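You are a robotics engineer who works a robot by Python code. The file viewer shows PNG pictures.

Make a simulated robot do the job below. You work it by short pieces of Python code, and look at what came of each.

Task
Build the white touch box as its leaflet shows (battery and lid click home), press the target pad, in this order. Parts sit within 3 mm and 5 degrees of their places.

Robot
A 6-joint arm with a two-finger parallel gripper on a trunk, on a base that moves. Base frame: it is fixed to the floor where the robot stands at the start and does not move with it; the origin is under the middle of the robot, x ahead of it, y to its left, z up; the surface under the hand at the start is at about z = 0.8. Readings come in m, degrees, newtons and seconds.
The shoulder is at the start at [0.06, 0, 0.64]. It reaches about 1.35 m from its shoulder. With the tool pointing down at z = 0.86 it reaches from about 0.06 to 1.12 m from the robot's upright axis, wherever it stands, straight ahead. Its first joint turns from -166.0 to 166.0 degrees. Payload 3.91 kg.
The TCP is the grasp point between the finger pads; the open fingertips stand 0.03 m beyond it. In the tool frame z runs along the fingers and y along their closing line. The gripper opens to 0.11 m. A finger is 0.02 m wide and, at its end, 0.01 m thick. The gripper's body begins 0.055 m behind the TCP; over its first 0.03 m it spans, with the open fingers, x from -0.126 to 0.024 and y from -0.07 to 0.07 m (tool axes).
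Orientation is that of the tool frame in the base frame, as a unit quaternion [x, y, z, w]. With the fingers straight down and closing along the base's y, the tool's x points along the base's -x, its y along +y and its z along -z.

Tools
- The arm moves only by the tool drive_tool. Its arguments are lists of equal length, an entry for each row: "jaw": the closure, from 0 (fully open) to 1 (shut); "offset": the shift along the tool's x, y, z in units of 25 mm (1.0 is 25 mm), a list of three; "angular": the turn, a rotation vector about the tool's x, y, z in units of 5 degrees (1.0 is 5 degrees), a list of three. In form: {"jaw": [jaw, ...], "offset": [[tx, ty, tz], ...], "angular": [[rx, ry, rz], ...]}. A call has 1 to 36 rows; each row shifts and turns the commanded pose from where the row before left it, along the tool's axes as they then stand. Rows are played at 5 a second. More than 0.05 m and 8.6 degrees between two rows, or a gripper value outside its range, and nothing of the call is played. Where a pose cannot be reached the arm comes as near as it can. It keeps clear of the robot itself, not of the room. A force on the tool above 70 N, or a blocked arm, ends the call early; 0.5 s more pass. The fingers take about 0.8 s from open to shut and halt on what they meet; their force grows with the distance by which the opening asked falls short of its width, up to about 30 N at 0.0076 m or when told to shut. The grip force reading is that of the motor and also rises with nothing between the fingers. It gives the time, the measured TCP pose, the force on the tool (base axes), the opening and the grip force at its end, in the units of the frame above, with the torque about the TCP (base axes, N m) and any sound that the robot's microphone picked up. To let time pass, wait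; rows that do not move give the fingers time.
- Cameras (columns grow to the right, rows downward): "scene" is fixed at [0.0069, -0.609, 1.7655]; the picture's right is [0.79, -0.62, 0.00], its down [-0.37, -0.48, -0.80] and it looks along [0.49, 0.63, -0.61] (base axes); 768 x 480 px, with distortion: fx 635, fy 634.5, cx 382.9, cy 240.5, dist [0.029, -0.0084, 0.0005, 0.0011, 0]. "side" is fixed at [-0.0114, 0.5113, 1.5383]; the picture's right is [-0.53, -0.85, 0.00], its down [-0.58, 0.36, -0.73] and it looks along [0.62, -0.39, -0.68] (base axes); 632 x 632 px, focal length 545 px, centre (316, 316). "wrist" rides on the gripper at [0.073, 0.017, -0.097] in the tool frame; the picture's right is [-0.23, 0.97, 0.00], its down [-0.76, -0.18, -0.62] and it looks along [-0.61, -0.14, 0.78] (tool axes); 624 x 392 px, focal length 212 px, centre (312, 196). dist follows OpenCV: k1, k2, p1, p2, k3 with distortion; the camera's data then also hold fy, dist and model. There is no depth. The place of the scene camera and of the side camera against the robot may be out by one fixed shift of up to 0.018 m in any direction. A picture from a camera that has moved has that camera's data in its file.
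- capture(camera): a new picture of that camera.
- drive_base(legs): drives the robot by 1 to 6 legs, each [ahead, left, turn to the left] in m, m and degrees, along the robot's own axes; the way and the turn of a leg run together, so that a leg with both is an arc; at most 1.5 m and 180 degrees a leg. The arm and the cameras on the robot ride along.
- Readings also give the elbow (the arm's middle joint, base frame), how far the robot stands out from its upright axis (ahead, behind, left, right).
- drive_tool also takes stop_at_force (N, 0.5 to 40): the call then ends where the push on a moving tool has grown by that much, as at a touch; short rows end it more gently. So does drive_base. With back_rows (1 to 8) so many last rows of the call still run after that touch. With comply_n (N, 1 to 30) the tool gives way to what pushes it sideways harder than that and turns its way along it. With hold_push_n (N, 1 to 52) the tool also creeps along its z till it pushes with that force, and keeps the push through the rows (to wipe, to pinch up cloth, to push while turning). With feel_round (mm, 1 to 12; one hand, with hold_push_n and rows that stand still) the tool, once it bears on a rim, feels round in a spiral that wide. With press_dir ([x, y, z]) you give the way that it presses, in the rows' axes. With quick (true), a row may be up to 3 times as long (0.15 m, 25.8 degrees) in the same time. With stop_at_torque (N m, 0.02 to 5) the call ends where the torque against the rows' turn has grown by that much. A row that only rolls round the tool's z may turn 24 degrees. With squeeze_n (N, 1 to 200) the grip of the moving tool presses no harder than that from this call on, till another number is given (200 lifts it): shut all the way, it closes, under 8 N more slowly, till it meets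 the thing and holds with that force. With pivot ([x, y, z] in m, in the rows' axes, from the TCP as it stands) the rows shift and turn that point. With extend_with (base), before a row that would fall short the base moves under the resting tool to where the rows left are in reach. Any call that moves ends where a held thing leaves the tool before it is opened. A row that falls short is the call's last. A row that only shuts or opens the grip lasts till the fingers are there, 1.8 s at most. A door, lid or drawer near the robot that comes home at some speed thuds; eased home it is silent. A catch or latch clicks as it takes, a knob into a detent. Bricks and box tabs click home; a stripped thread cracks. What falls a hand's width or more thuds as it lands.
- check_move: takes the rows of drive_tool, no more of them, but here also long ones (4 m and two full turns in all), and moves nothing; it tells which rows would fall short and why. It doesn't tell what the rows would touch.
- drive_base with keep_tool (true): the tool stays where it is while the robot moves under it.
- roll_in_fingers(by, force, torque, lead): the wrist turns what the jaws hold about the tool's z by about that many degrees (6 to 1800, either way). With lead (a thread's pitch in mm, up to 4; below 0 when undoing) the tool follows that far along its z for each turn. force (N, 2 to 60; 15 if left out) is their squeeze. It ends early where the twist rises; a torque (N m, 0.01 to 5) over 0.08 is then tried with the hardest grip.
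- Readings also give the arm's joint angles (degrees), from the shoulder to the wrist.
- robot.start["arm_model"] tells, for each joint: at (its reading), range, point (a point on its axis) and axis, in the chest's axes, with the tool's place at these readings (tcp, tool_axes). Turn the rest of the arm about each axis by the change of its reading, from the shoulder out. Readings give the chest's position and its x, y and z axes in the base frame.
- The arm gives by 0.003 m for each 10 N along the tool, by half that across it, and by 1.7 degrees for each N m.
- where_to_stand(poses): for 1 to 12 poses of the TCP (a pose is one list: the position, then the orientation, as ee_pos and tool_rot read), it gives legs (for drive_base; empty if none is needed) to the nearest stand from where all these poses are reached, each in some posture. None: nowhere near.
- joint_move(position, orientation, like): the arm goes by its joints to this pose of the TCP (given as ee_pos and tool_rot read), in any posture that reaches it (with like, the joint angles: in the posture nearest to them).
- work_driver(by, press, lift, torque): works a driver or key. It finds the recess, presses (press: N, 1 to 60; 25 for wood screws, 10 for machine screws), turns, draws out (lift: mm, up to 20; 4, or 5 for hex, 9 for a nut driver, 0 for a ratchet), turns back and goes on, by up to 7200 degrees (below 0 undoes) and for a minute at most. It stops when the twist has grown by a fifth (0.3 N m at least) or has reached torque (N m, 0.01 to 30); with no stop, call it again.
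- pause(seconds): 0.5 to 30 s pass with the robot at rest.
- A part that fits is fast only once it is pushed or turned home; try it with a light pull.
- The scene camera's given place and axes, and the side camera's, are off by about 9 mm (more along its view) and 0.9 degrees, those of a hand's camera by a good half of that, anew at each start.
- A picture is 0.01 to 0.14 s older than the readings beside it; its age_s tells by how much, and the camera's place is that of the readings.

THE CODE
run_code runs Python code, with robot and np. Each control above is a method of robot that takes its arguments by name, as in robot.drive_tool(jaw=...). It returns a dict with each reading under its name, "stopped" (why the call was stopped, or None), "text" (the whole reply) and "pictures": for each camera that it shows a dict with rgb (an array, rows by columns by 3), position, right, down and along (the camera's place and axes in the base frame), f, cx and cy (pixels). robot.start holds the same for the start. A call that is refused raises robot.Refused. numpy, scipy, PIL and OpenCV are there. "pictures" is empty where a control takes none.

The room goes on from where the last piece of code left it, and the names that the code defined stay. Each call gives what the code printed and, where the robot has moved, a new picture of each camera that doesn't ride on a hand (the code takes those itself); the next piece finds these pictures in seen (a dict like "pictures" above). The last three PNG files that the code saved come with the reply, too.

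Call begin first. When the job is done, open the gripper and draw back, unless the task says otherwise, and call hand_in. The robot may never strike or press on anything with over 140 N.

Request:
begin()

```text
The code runs in /workdir/runs/start0.
time: 0.0
ee_pos: [0.4872, 0.3398, 1.1139]
tool_rot: [0.0, 1.0, 0.0, -0.001]
wrist_force: [0.2, -0.5, 0.3]
torque: [0.01, -0.02, -0.01]
gripper_width: 0.1101
finger_force: 0.1
joint angles: [-38.7, -4.4, 0.0, 90.2, 0.0, 94.1, 38.7]
elbow: [0.0599, 0.0016, 1.2357]
robot x, y, heading: [0.0018, 0.0001, 0.3]
stands out: [0.617, 0.305, 0.411, 0.305]
chest position: [0.0617, 0.0001, 0.6381]
chest axes: [[1.0, 0.0, -0.0023], [0.0, 1.0, -0.0011], [0.0023, 0.0011, 1.0]]
at 0 s; pictures: scene, side
```

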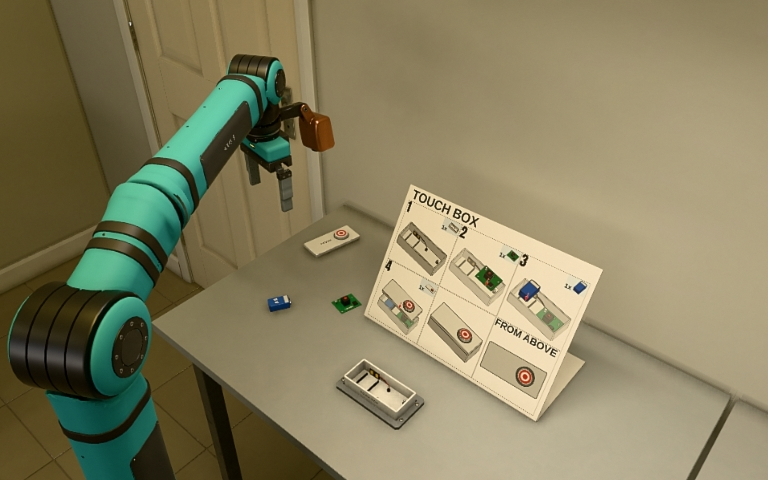

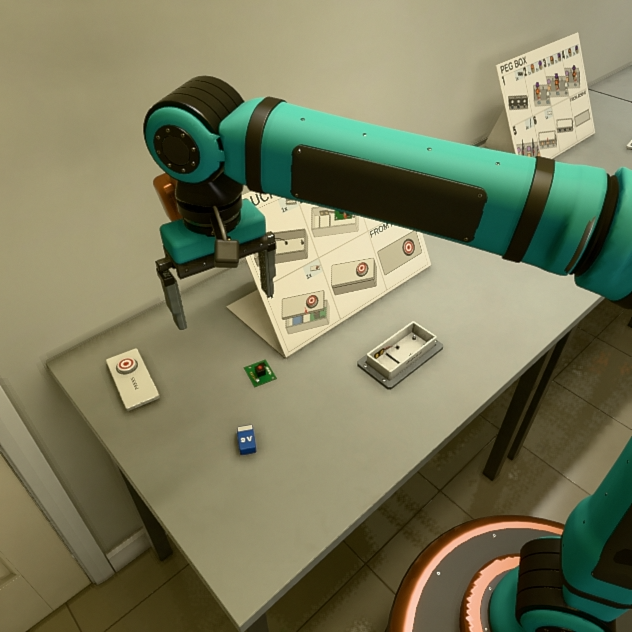

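```python
from PIL import Image
import cv2
print(robot.start.keys())
print(robot.start['arm_model'])
for k,v in robot.start['pictures'].items():
    print(k,{a:b for a,b in v.items() if a!='rgb'})
w=robot.capture(camera='wrist')
print(w.keys()); print(w['text'])
p=w['pictures']['wrist']
print({a:b for a,b in p.items() if a!='rgb'})
Image.fromarray(p['rgb']).resize((1248,784),Image.LANCZOS).save('w.png')
s=robot.start['pictures']['scene']['rgb']
Image.fromarray(s[170:440,350:620]).resize((1080,1080),Image.LANCZOS).save('leaf.png')
Image.fromarray(s[210:440,250:440]).resize((950,1150),Image.LANCZOS).save('parts.png')
```

```text
dict_keys(['stopped', 'text', 'time', 'ee_pos', 'tool_rot', 'wrist_force', 'torque', 'gripper_width', 'finger_force', 'joint angles', 'elbow', 'robot x, y, heading', 'stands out', 'chest position', 'chest axes', 'pictures', 'arm_model'])
{'at': [-38.67, -4.38, 0.0, 90.17, -0.03, 94.14, 38.67], 'range': [[-164.0, 164.0], [-84.0, 118.0], [0.0, 0.0], [2.0, 147.0], [-164.0, 164.0], [-115.0, 115.0], [-172.0, 172.0]], 'point': [[-0.0011, -0.0005, -0.1493], [-0.0015, -0.0007, 0.0007], [-0.0125, -0.0094, 0.1779], [-0.0022, -0.0008, 0.5953], [0.1314, 0.1061, 0.6547], [0.4211, 0.338, 0.6829], [0.4213, 0.3381, 0.6129]], 'axis': [[0.0023, 0.0011, -1.0], [-0.6248, 0.7808, -0.0006], [0.0, 0.0, 0.0], [-0.6248, 0.7808, -0.0006], [0.7785, 0.6231, 0.0759], [-0.6248, 0.7808, -0.0011], [0.0036, 0.0015, -1.0]], 'slides': [False, False, False, False, False, False, False], 'tcp': [0.4218, 0.3383, 0.4779], 'tool_axes': [[-1.0, 0.0001, -0.0036], [0.0001, 1.0, 0.0015], [0.0036, 0.0015, -1.0]]}
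scene {'position': array([ 0.0069, -0.609 ,  1.7655]), 'right': array([ 0.7871, -0.6168,  0.    ]), 'down': array([-0.3742, -0.4775, -0.795 ]), 'along': array([ 0.4903,  0.6258, -0.6066]), 'f': 635.0, 'cx': 382.9, 'cy': 240.5, 'fy': 634.5, 'dist': array([ 0.029 , -0.0084,  0.0005,  0.0011,  0.    ]), 'model': 'radial', 'age_s': 0.121}
wrist {'position': array([0.4139, 0.3582, 1.2119]), 'right': array([ 0.2268,  0.9739, -0.0011]), 'down': array([ 0.7623, -0.1767,  0.6226]), 'along': array([ 0.6061, -0.142 , -0.7826]), 'f': 212.0, 'cx': 312.0, 'cy': 196.0, 'age_s': 0.108}
side {'position': array([-0.0114,  0.5113,  1.5383]), 'right': array([-0.5294, -0.8483,  0.    ]), 'down': array([-0.5755,  0.3591, -0.7347]), 'along': array([ 0.6233, -0.389 , -0.6784]), 'f': 545.1, 'cx': 316.0, 'cy': 316.0, 'age_s': 0.101}
dict_keys(['stopped', 'text', 'taken', 'pictures'])
taken
{'position': array([0.4139, 0.3582, 1.2119]), 'right': array([ 0.2268,  0.9739, -0.0011]), 'down': array([ 0.7623, -0.1767,  0.6226]), 'along': array([ 0.6061, -0.142 , -0.7826]), 'f': 212.0, 'cx': 312.0, 'cy': 196.0, 'age_s': 0.108}
at 0 s; pictures: w.png, leaf.png, parts.png
```

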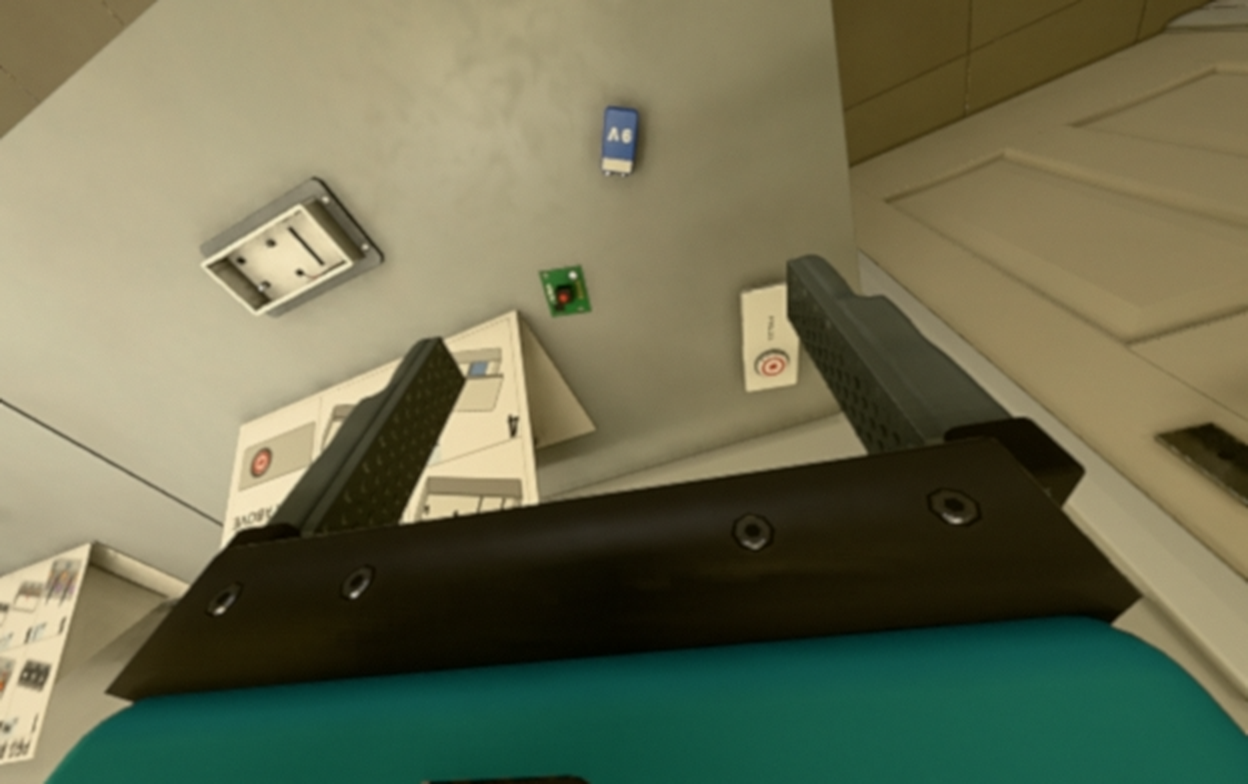

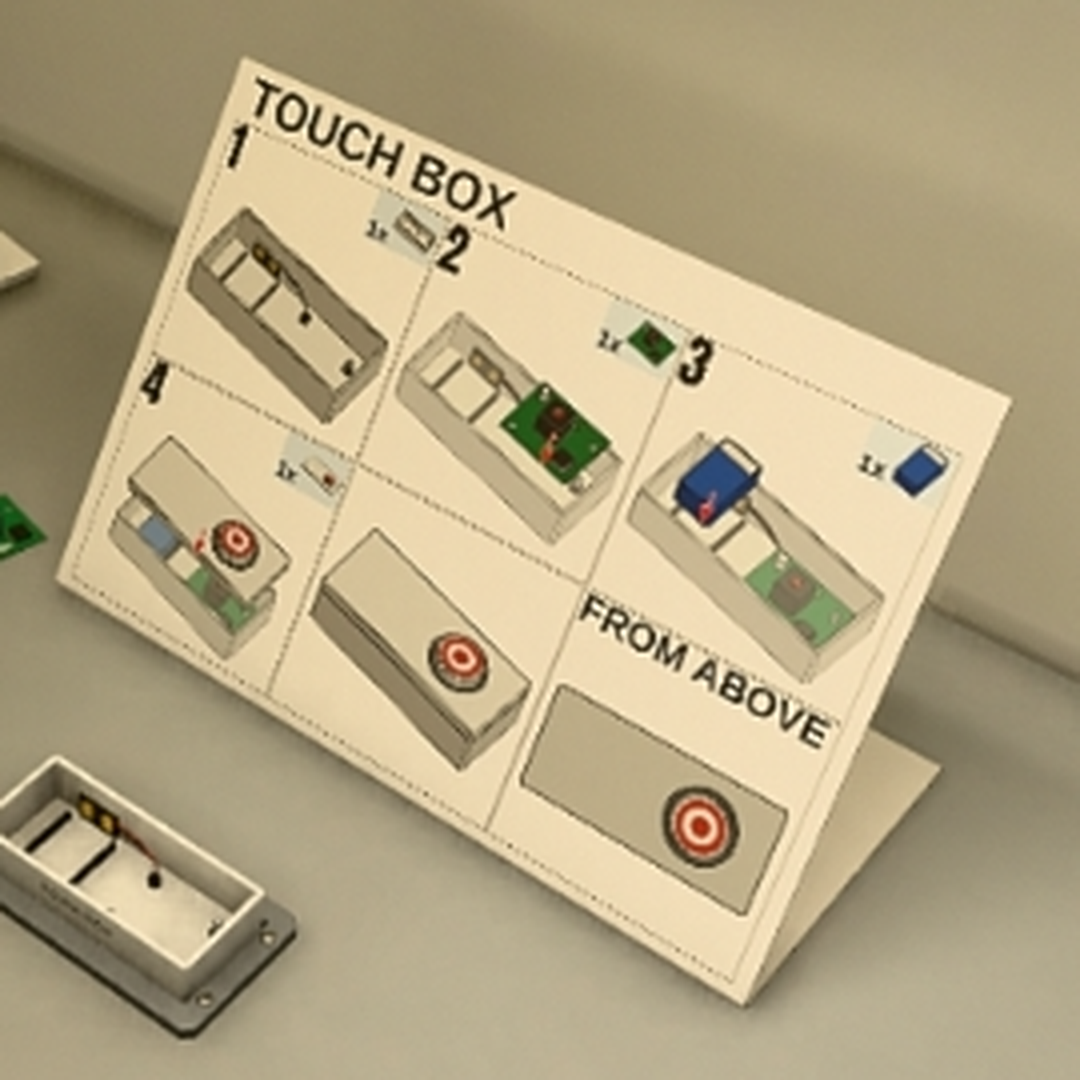

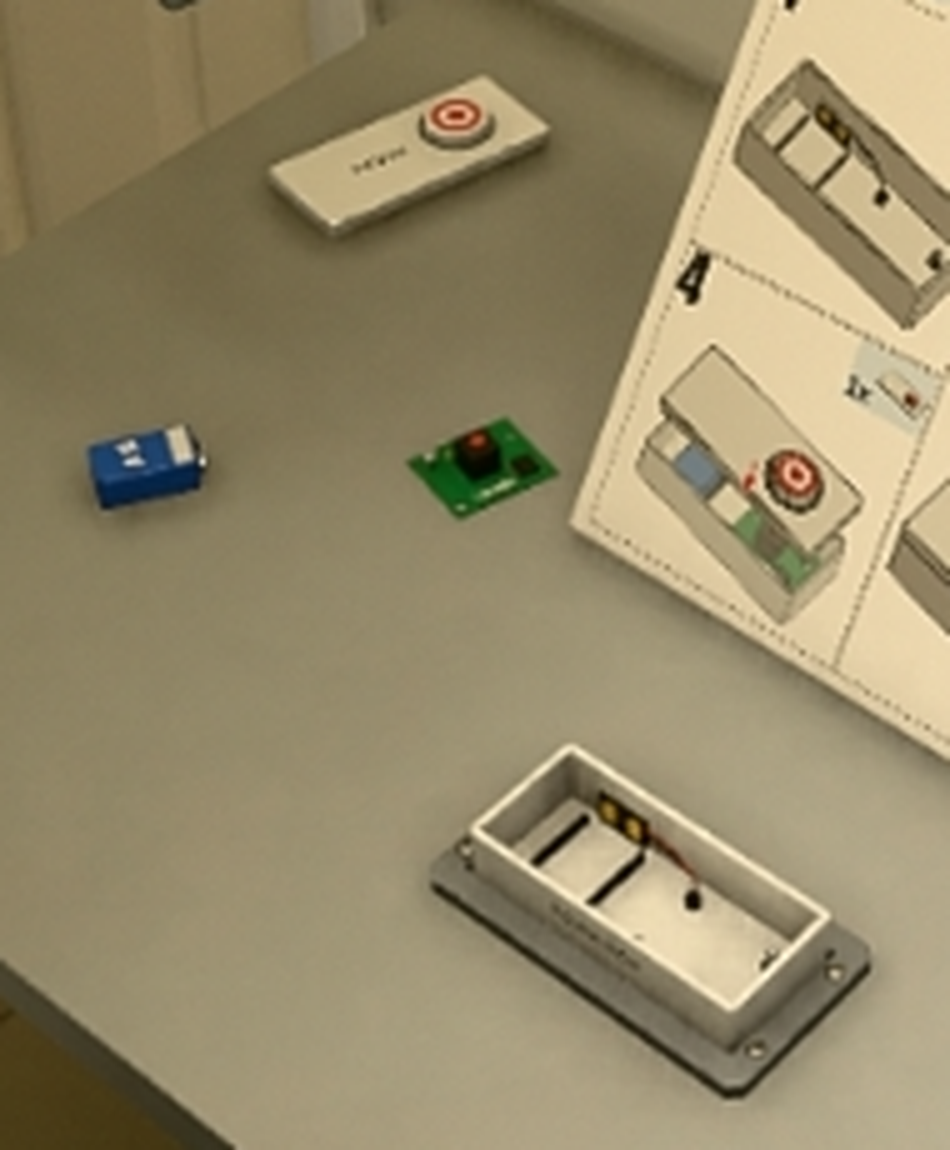

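```python
from scipy.spatial.transform import Rotation as Rot
from scipy.optimize import least_squares
import pickle
np.set_printoptions(precision=4,suppress=True,linewidth=150)
def ray(c,u,v):
    x=(u-c['cx'])/c['f']; y=(v-c['cy'])/c.get('fy',c['f'])
    if 'dist' in c:
        K=np.array([[c['f'],0,c['cx']],[0,c['fy'],c['cy']],[0,0,1.]])
        x,y=cv2.undistortPoints(np.array([[[u,v]]],float),K,np.array(c['dist'],float))[0,0]
    d=x*np.array(c['right'])+y*np.array(c['down'])+np.array(c['along'])
    return d/np.linalg.norm(d)
def onz(c,u,v,z):
    d=ray(c,u,v); o=np.array(c['position'])
    return o+d*(z-o[2])/d[2]
def proj(c,P):
    P=np.atleast_2d(P)-np.array(c['position'])
    X=P@np.array(c['right']);Y=P@np.array(c['down']);Z=P@np.array(c['along'])
    x=X/Z;y=Y/Z
    if 'dist' in c:
        k1,k2,p1,p2,k3=c['dist']; r2=x*x+y*y
        f=1+k1*r2+k2*r2**2+k3*r2**3
        x,y=x*f+2*p1*x*y+p2*(r2+2*x*x), y*f+p1*(r2+2*y*y)+2*p2*x*y
    return np.stack([x*c['f']+c['cx'],y*c.get('fy',c['f'])+c['cy']],1)
def tri(obs):
    A=np.zeros((3,3));b=np.zeros(3)
    for c,u,v in obs:
        d=ray(c,u,v);M=np.eye(3)-np.outer(d,d);A+=M;b+=M@np.array(c['position'])
    return np.linalg.solve(A,b)
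S=robot.start['pictures']['scene'];D=robot.start['pictures']['side'];W0=p
for n,s_,d_,w_ in [('bat',(278,301),(246,438),(310,69)),('pcb',(345.5,298),(260,369),(281.5,148)),('pad',(341,233),(126,364),(386,183)),
   ('boxc1',(364,359),(367,355),(179,129.5)),('boxc2',(344,376),(387,375),(150,102)),('boxc3',(396,411),(437,338),(101,132)),('boxc4',(416,393),(415,321),(128,157)),('leafBL',(364,315),(285,357),(258,155))]:
    print(n,tri([(S,*s_),(D,*d_)]),tri([(S,*s_),(D,*d_),(W0,*w_)]))
print(onz(S,537,421,0.8),onz(S,364,315,0.8),onz(S,585,362,0.8), onz(D,430,266,.8))
```

```text
bat [0.4629 0.3408 0.8187] [0.4636 0.3417 0.8179]
pcb [0.5815 0.2556 0.8194] [0.5826 0.2556 0.8193]
pad [0.7081 0.4518 0.8265] [0.7099 0.4535 0.8266]
boxc1 [0.5029 0.0817 0.8281] [0.503  0.0823 0.8272]
boxc2 [0.4509 0.0759 0.8211] [0.4483 0.0724 0.8275]
boxc3 [ 0.4723 -0.0536  0.8275] [ 0.4719 -0.0547  0.83  ]
boxc4 [ 0.5263 -0.0462  0.8302] [ 0.5269 -0.0465  0.8307]
leafBL [0.5911 0.1991 0.8071] [0.592  0.199  0.8071]
[ 0.6737 -0.2123  0.8   ] [0.5904 0.2023 0.8   ] [ 0.858  -0.1766  0.8   ] [ 0.6718 -0.2129  0.8   ]
at 0 s; pictures: none, as the robot has not moved
```

```python
last=robot.start
JAW=[0.0]
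def pose():
    return np.array(last['ee_pos'],float), Rot.from_quat(last['tool_rot'])
def Rdown(yaw,pitch=0.0):
    # yaw: turn about base z from the start orientation; pitch>0 tips the fingers toward the (yawed) +x
    return Rot.from_euler('z',yaw,degrees=True)*Rot.from_euler('y',-pitch,degrees=True)*Rot.from_quat([0,1,0,0])
def rows_to(P,R,step=0.03,astep=7.0,P0=None,R0=None,nmin=1):
    if P0 is None: P0,R0=pose()
    P=np.array(P,float)
    rv=(R0.inv()*R).as_rotvec()
    n=int(max(nmin,np.ceil(np.linalg.norm(P-P0)/step),np.ceil(np.degrees(np.linalg.norm(rv))/astep)))
    off=[];ang=[];Rc=R0
    for i in range(n):
        off.append((Rc.inv().apply((P-P0)/n)/0.025).tolist())
        ang.append((np.degrees(rv/n)/5).tolist())
        Rc=Rc*Rot.from_rotvec(rv/n)
    return off,ang
def show(r):
    print('t',r['time'],'pos',r['ee_pos'],'rot',r['tool_rot'],'F',r['wrist_force'],'T',r['torque'],'w',r['gripper_width'],'ff',r['finger_force'],'stop',r['stopped'])
    for l in r['text'].split('\n'):
        if not any(l.startswith(k) for k in ['time','ee_pos','tool_rot','wrist_force:','torque:','gripper_width','finger_force','joint angles','elbow','robot x','stands out','chest']): print('   >',l)
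def drive(off,ang,jaw=None,quiet=False,**kw):
    global last
    if jaw is not None and np.isscalar(jaw): JAW[0]=jaw
    j=[JAW[0]]*len(off) if (jaw is None or np.isscalar(jaw)) else list(jaw)
    JAW[0]=j[-1]
    last=robot.drive_tool(jaw=j,offset=off,angular=ang,**kw)
    if not quiet: show(last)
    return last
def move(P,R=None,step=0.03,astep=7.0,jaw=None,hold=0,quiet=False,**kw):
    if R is None: R=pose()[1]
    off,ang=rows_to(P,R,step,astep)
    off+= [[0,0,0]]*hold; ang+=[[0,0,0]]*hold
    while off:
        r=drive(off[:36],ang[:36],jaw,quiet=quiet,**kw); off=off[36:];ang=ang[36:]
        if r['stopped']: break
    return r
def grip(j,n=3,**kw):
    return drive([[0,0,0]]*n,[[0,0,0]]*n,j,**kw)
shots={}
def snap(name,cam='wrist',n=1):
    c=dict(robot.capture(camera=cam)['pictures'][cam])
    if n>1:
        a=c['rgb'].astype(float)
        for i in range(n-1): a+=robot.capture(camera=cam)['pictures'][cam]['rgb']
        c['rgb']=(a/n).round().astype(np.uint8)
    c['tcp']=pose()[0];c['quat']=pose()[1].as_quat();c['w']=last['gripper_width']
    shots[name]=c
    return c
def crop(c,box=None,s=2,fn='w.png',rot=False,grid=0,pts=None,gamma=1.0,lines=None):
    from PIL import ImageDraw
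    im=c['rgb']
    if gamma!=1: im=(255*(im/255.)**gamma).astype(np.uint8)
    if box is None: box=(0,0,im.shape[1],im.shape[0])
    x0,y0,x1,y1=[int(b) for b in box]
    I=Image.fromarray(im).crop((x0,y0,x1,y1)).resize(((x1-x0)*s,(y1-y0)*s),Image.BICUBIC)
    d=ImageDraw.Draw(I)
    T=lambda u,v:((u-x0+.5)*s,(v-y0+.5)*s)
    if grid:
        for u in range((x0//grid+1)*grid,x1,grid):
            d.line([T(u,y0-.5),(T(u,y0)[0],8)],fill=(255,255,0)); d.text((T(u,0)[0]+2,8),str(u),fill=(255,255,0))
        for v in range((y0//grid+1)*grid,y1,grid):
            d.line([(0,T(0,v)[1]),(8,T(0,v)[1])],fill=(255,255,0)); d.text((10,T(0,v)[1]-5),str(v),fill=(255,255,0))
    if pts is not None:
        for u,v in pts:
            a,b=T(u,v); d.line([(a-5,b),(a+5,b)],fill=(255,0,255)); d.line([(a,b-5),(a,b+5)],fill=(255,0,255))
    if lines is not None:
        for L in lines: d.line([T(*q) for q in L],fill=(255,0,255))
    if rot: I=I.rotate(180)
    I.save(fn)
BL=np.array([0.5904,0.2023,0.8]);BR=np.array([0.673,-0.2125,0.8])
e=(BR-BL)/np.linalg.norm(BR-BL)
def top(u,v,B):
    d=ray(S,u,v);o=S['position'];return o+d*((B-o)@e)/(d@e)
print(top(412,184,BL),top(602,270,BR))
move([0.50,0.03,1.06],Rdown(10))
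c=snap('a1');crop(c,rot=True)
```

```text
[0.7428 0.2327 1.0609] [ 0.8113 -0.185   1.0693]
t 2.9 pos [0.5009, 0.0269, 1.0607] rot [-0.088, 0.996, 0.001, -0.001] F [0.4, 0.9, -0.4] T [0.01, 0.0, 0.01] w 0.1101 ff 0.0 stop None
   > joints allow a turn about the tool's z of: [170.0, -160.0]
at 3 s; pictures: scene, side, w.png
```

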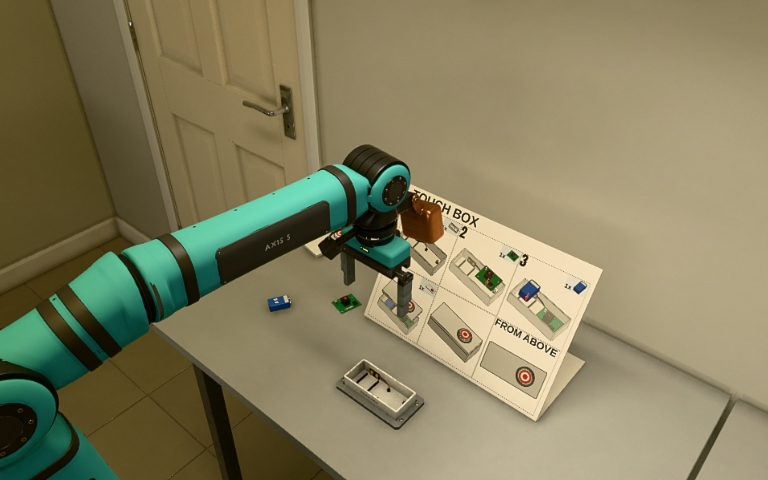

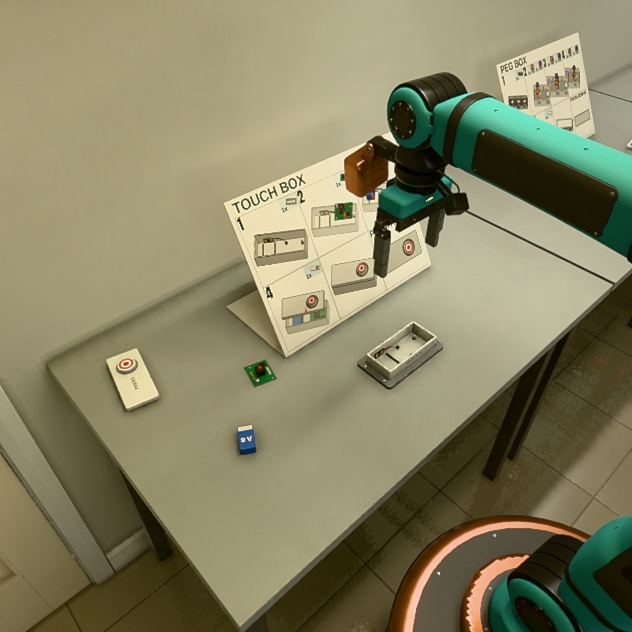

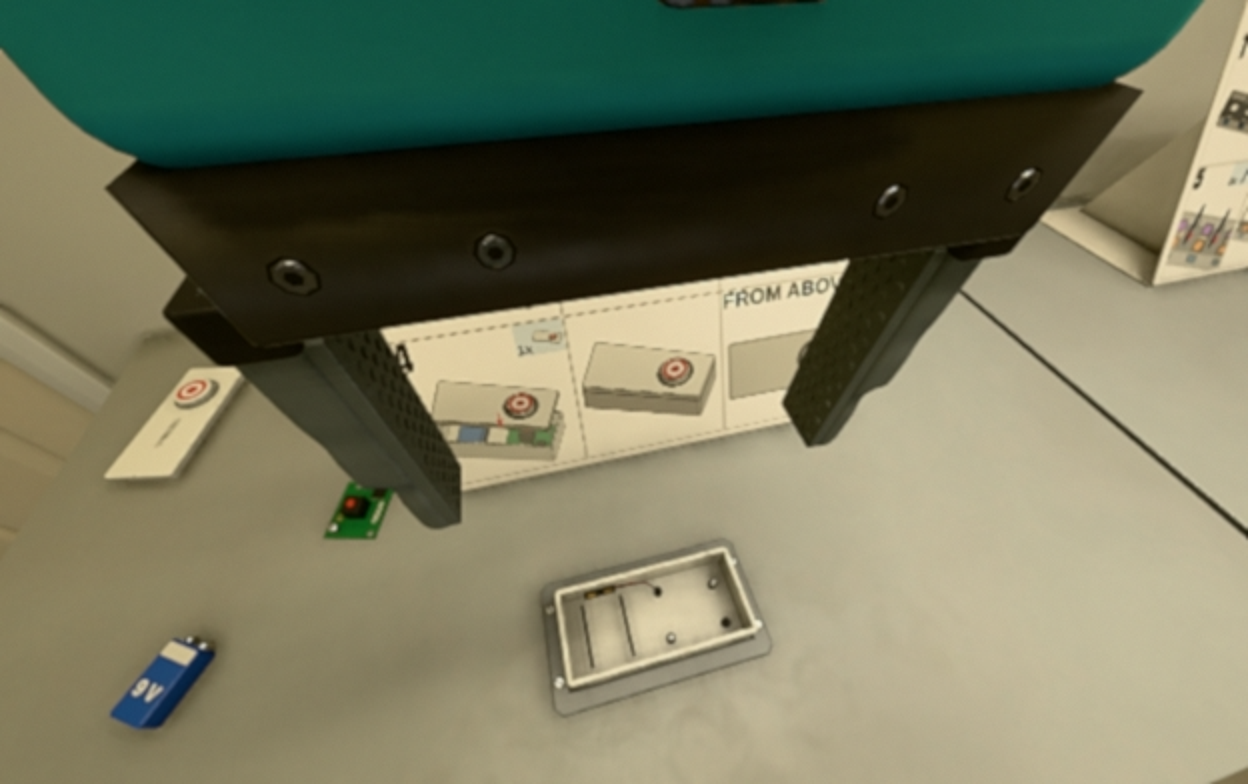

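```python
TL=np.array([0.7428,0.2327,1.0609]);TR=np.array([0.8113,-0.185,1.0693])
up=(TL+TR-BL-BR)/2;up/=np.linalg.norm(up); nL=np.cross(e,up); 
if nL[2]<0:nL=-nL
print(nL)
def onL(c,u,v):
    d=ray(c,u,v);o=c['position'];return o+d*((BL-o)@nL)/(d@nL)
P2=onL(S,480,275);P3=onL(S,538,303);P1=onL(S,423,248);P4=onL(S,400,308);print(P1,P2,P3,P4)
R=Rdown(11,45)
# target on a line 18 deg from tool z out of the camera
def standoff(Pt,R,dist,ang=18):
    cam=np.array([0.073,0.017,-0.097]); d=np.array([-np.sin(np.radians(ang)),-0.05,np.cos(np.radians(ang))])
    return Pt-R.apply(cam+d*dist)
T=standoff(P2,R,0.185);print(T,(T-BL)@nL)
move(T,R)
c=snap('L2',n=4);crop(c,(180,0,440,220),5,rot=True,fn='l2.png')
```

```text
[-0.8561 -0.1705  0.488 ]
[0.699  0.1421 0.9695] [0.7273 0.0083 0.9724] [ 0.7526 -0.1136  0.9742] [0.6324 0.1316 0.849 ]
[ 0.685  -0.0079  1.0394] 0.07168739067021927
t 5.0 pos [0.6829, -0.0048, 1.0404] rot [-0.088, 0.92, 0.035, 0.38] F [-0.4, 1.2, -0.2] T [0.02, 0.01, 0.01] w 0.1101 ff 0.1 stop None
   > joints allow a turn about the tool's z of: [190.0, -140.0]
at 5 s; pictures: scene, side, l2.png
```

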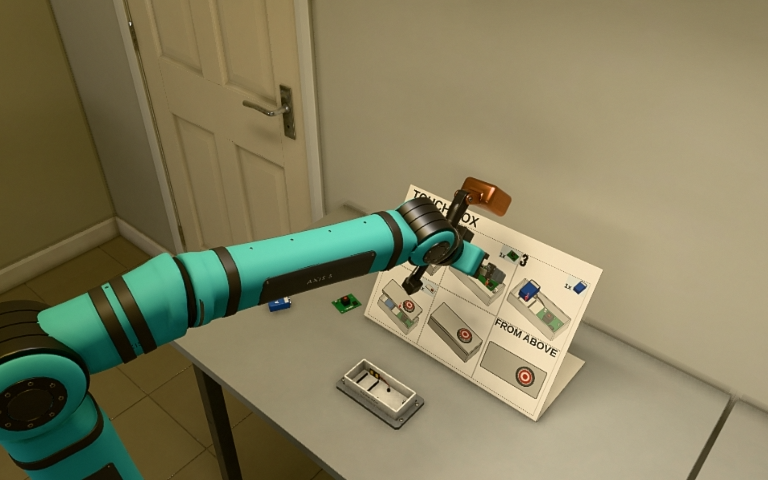

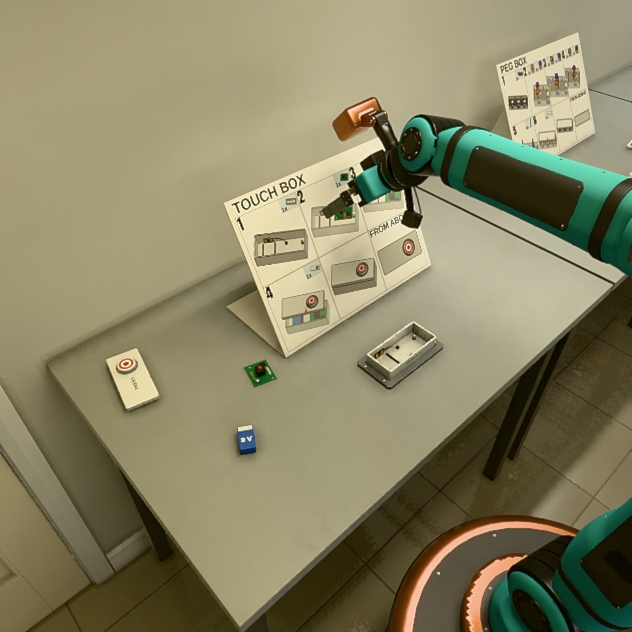

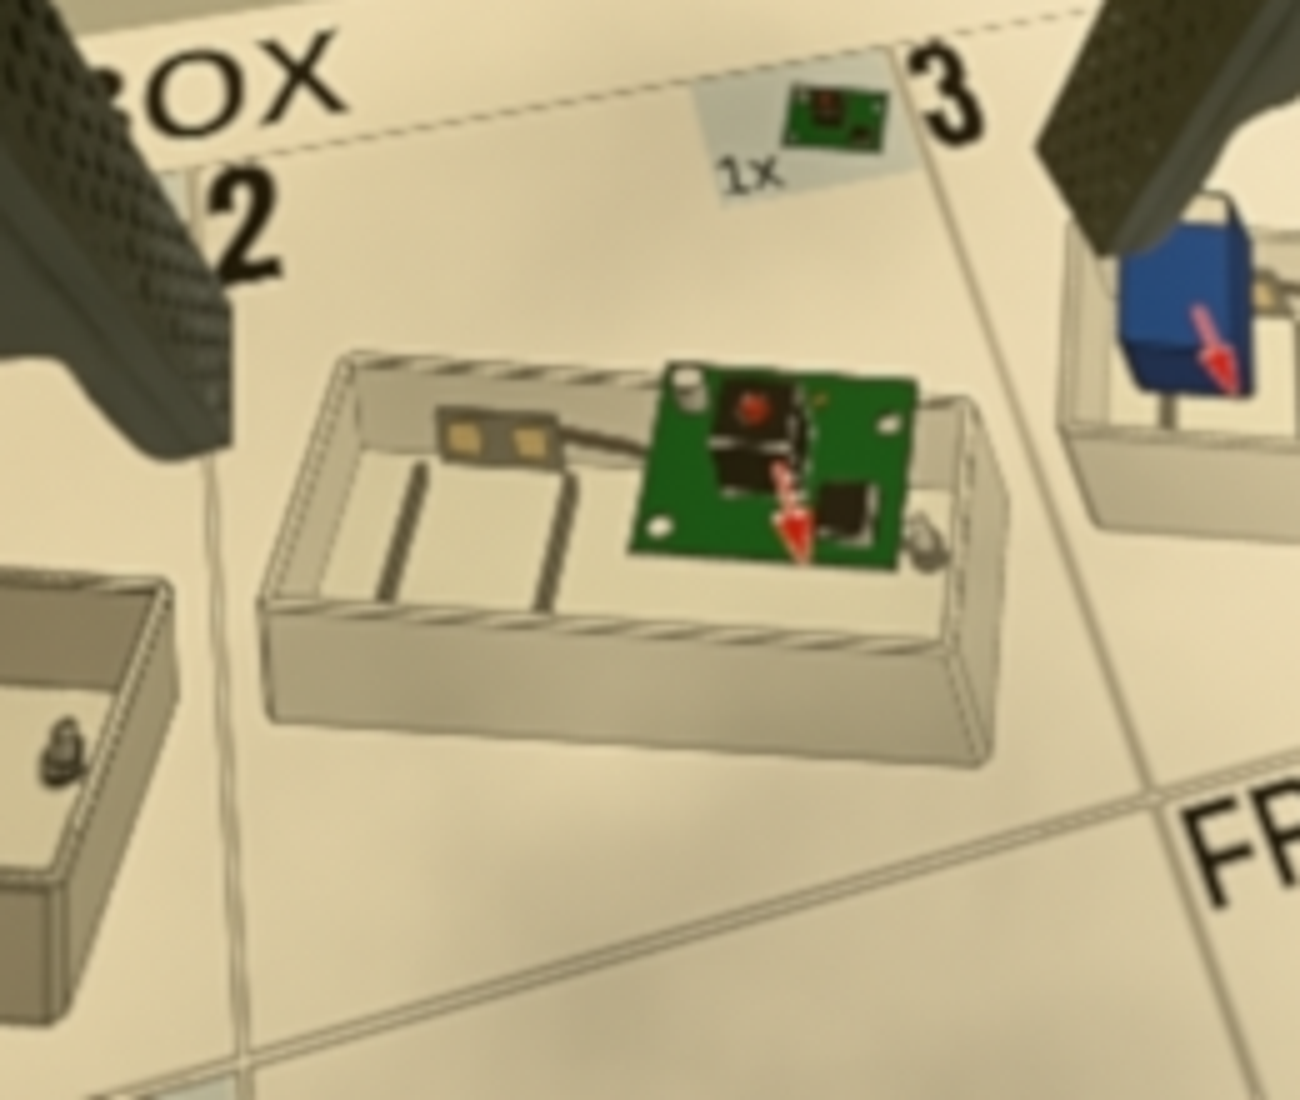

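```python
last=robot.pause(seconds=0.5);show(last)
for nm,Pt in [('L3',P3),('L1',P1)]:
    T=standoff(Pt,R,0.19)
    move(T,R,hold=3);print(T)
    c=snap(nm,n=2);crop(c,(180,0,440,220),4,rot=True,fn=nm+'.png')
crop(shots['L1'],None,2,rot=True,fn='L1full.png')
```

```text
t 5.5 pos [0.6839, -0.0053, 1.0402] rot [-0.088, 0.919, 0.035, 0.382] F [-0.3, 0.2, -0.4] T [0.03, 0.02, -0.03] w 0.1101 ff 0.1 stop None
   > mean force: [0.45, -0.16, -0.29]
t 8.1 pos [0.705, -0.1323, 1.0453] rot [-0.089, 0.919, 0.038, 0.381] F [-0.6, 0.1, 0.4] T [-0.06, -0.01, -0.04] w 0.1101 ff 0.1 stop None
   > mean force: [0.09, -0.17, 0.05]
   > joints allow a turn about the tool's z of: [210.0, -130.0]
[ 0.7059 -0.1303  1.0435]
t 10.6 pos [0.6517, 0.1269, 1.038] rot [-0.088, 0.92, 0.035, 0.381] F [0.4, -0.6, -0.2] T [0.02, -0.02, 0.02] w 0.1101 ff 0.1 stop None
   > mean force: [0.06, 0.75, 0.11]
   > joints allow a turn about the tool's z of: [170.0, -170.0]
[0.6522 0.1254 1.0388]
at 11 s; pictures: scene, side, L3.png, L1.png, L1full.png
```

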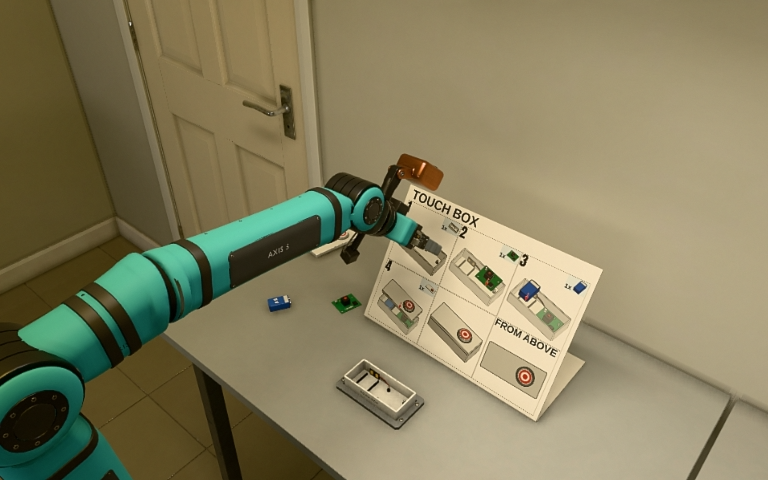

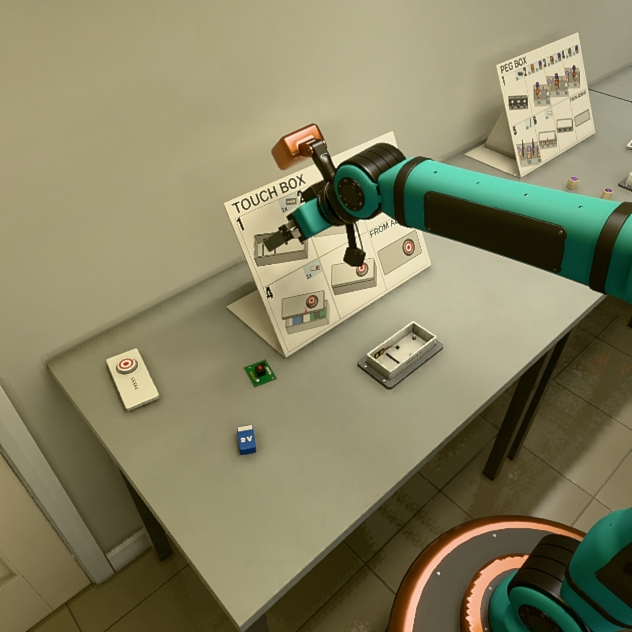

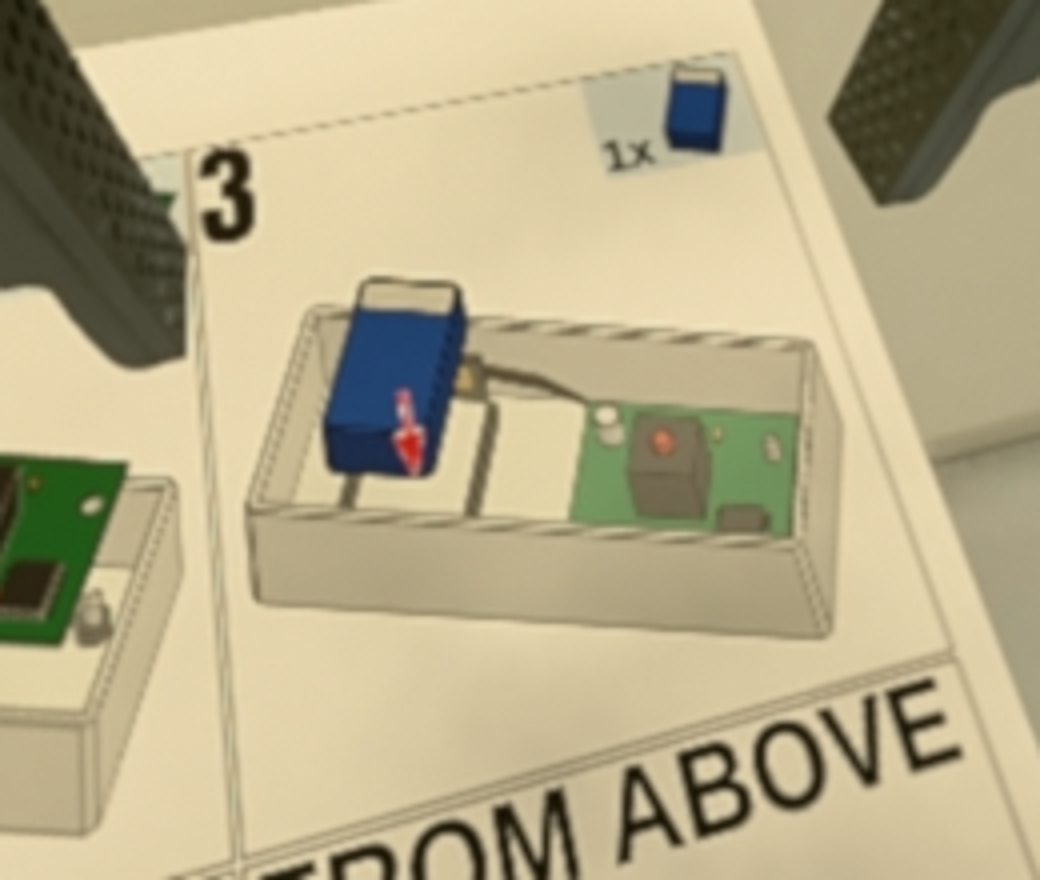

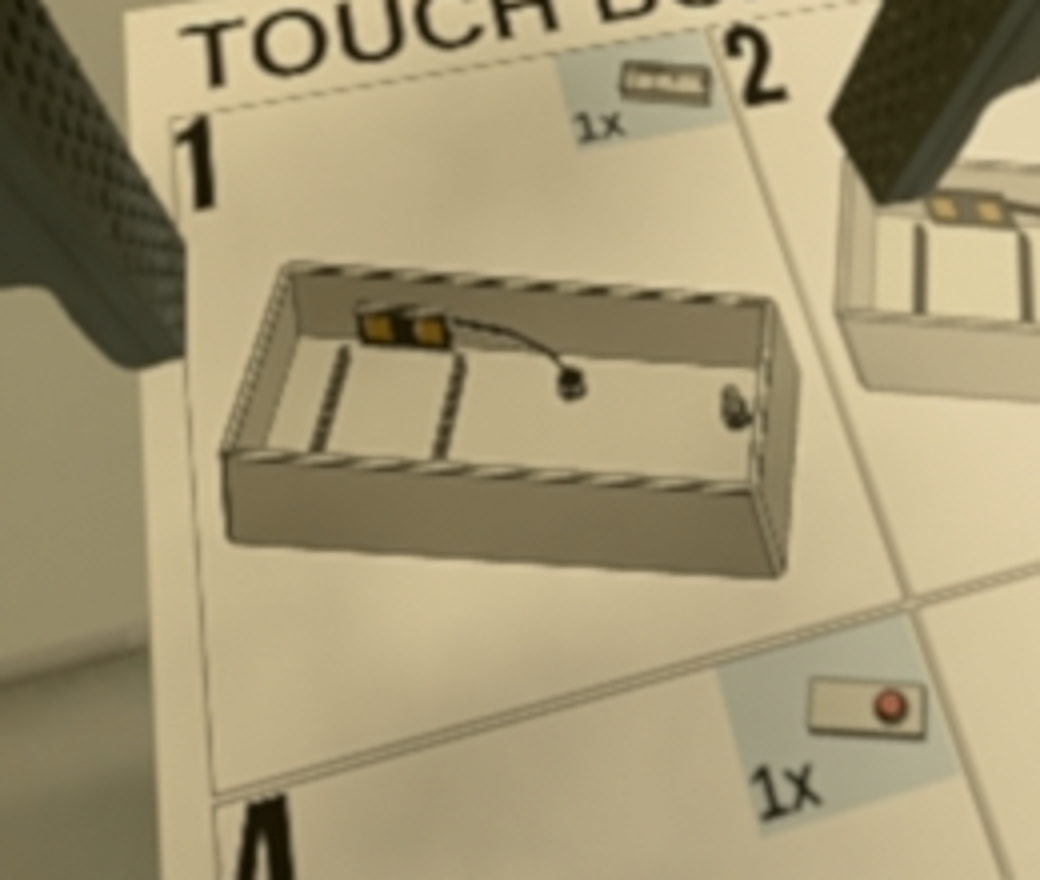

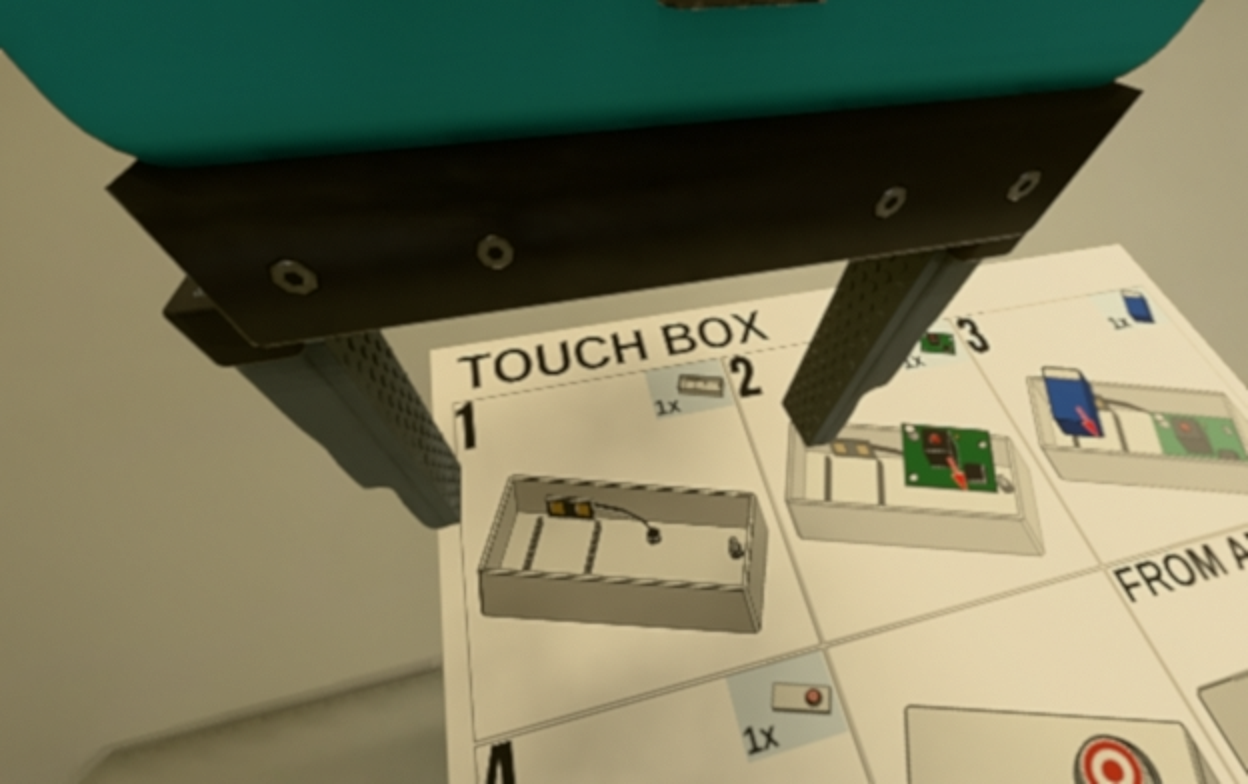

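```python
move([0.52,0.05,1.04],Rdown(10),quiet=True)
move([0.515,0.012,0.89],Rdown(10),hold=3)
c=snap('b1',n=4);crop(c,(180,0,460,200),5,fn='b1.png',grid=20)
```

```text
t 15.4 pos [0.5105, 0.0124, 0.8893] rot [-0.088, 0.996, 0.001, -0.002] F [-0.1, -0.3, 1.4] T [-0.04, 0.0, -0.02] w 0.1101 ff 0.1 stop None
   > mean force: [0.31, -0.38, -0.77]
   > joints allow a turn about the tool's z of: [180.0, -160.0]
at 15 s; pictures: scene, side, b1.png
```

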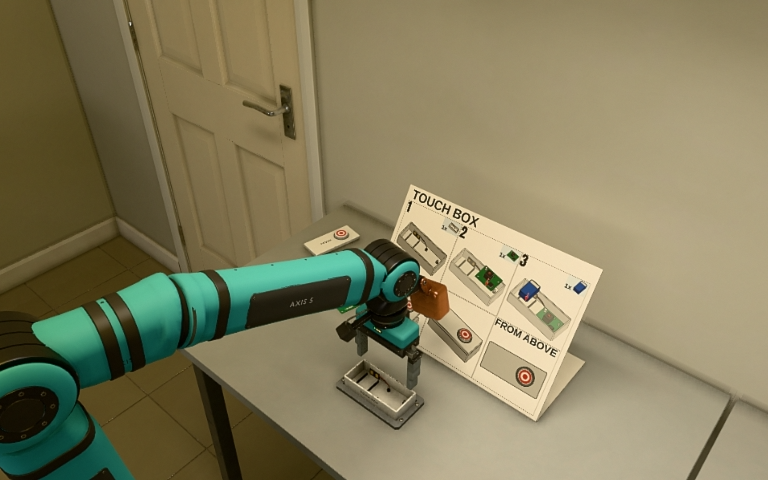

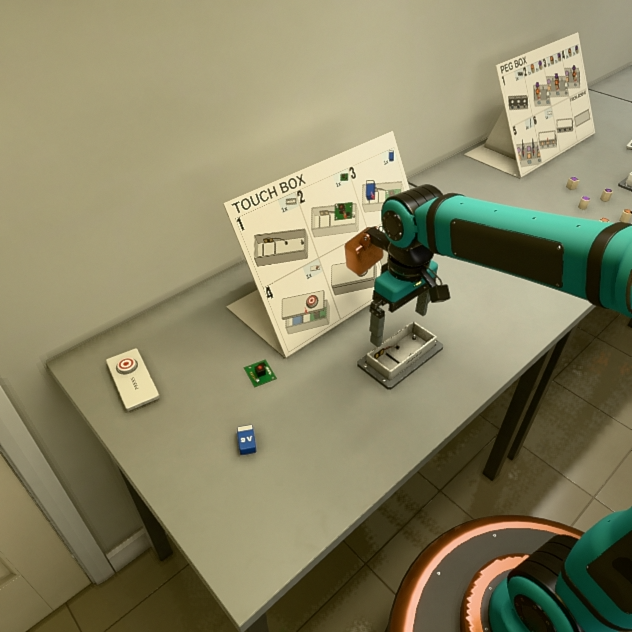

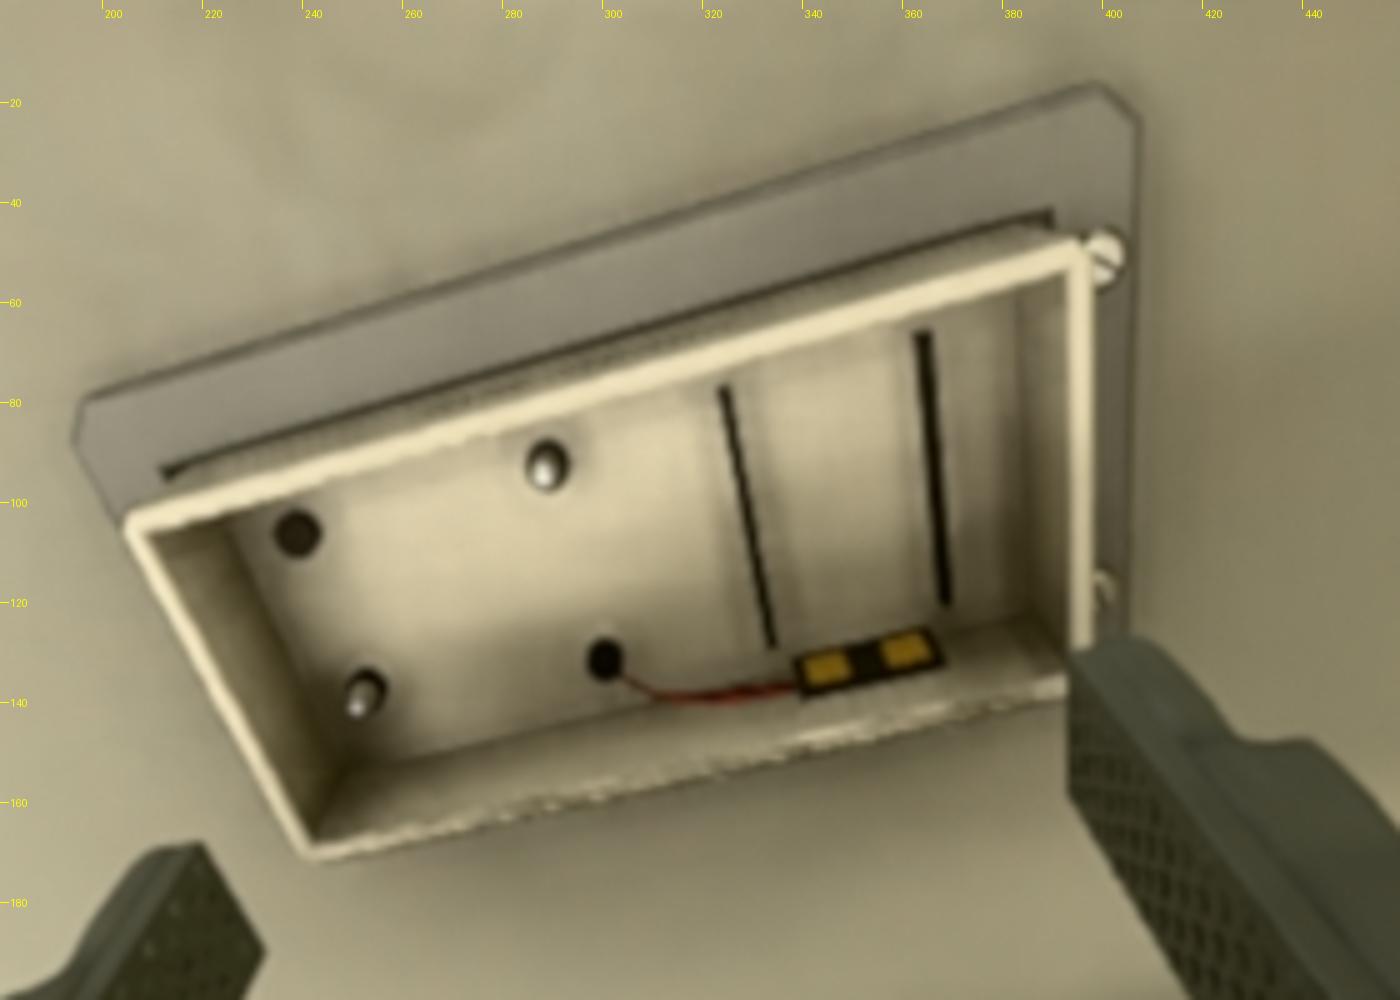

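```python
BC=np.array([0.488,0.012,0.0])
def viewpose(C,yaw,z,ahead=0.025,side=0.0):
    a=np.radians(yaw)
    return np.array([C[0]+ahead*np.cos(a)-side*np.sin(a),C[1]+ahead*np.sin(a)+side*np.cos(a),z])
for nm,yaw,z,ah in [('b2',55,0.89,0.025),('b3',100,0.90,0.02),('b4',145,0.90,0.025)]:
    move(viewpose(BC,yaw,z,ah),Rdown(yaw),hold=5)
    c=snap(nm,n=3);crop(c,(180,0,460,200),5,fn=nm+'.png',grid=20)
```

```text
t 17.9 pos [0.5043, 0.033, 0.8899] rot [-0.46, 0.888, 0.0, -0.003] F [0.6, 0.3, 0.2] T [-0.01, 0.0, -0.01] w 0.1101 ff 0.0 stop None
   > mean force: [-0.12, -0.19, -0.06]
   > joints allow a turn about the tool's z of: [220.0, -120.0]
t 20.4 pos [0.4857, 0.0323, 0.9008] rot [0.765, -0.644, 0.0, -0.001] F [0.9, -0.2, 0.0] T [-0.02, -0.02, 0.01] w 0.1101 ff 0.1 stop None
   > mean force: [-0.12, 0.04, 0.11]
   > joints allow a turn about the tool's z of: [260.0, -70.0]
t 22.9 pos [0.4665, 0.0266, 0.899] rot [0.953, -0.302, 0.001, 0.0] F [0.2, -0.4, 0.1] T [0.02, 0.02, -0.01] w 0.1101 ff 0.1 stop None
   > mean force: [-0.2, 0.03, 0.23]
   > joints allow a turn about the tool's z of: [310.0, -30.0]
at 23 s; pictures: scene, side, b2.png, b3.png, b4.png
```

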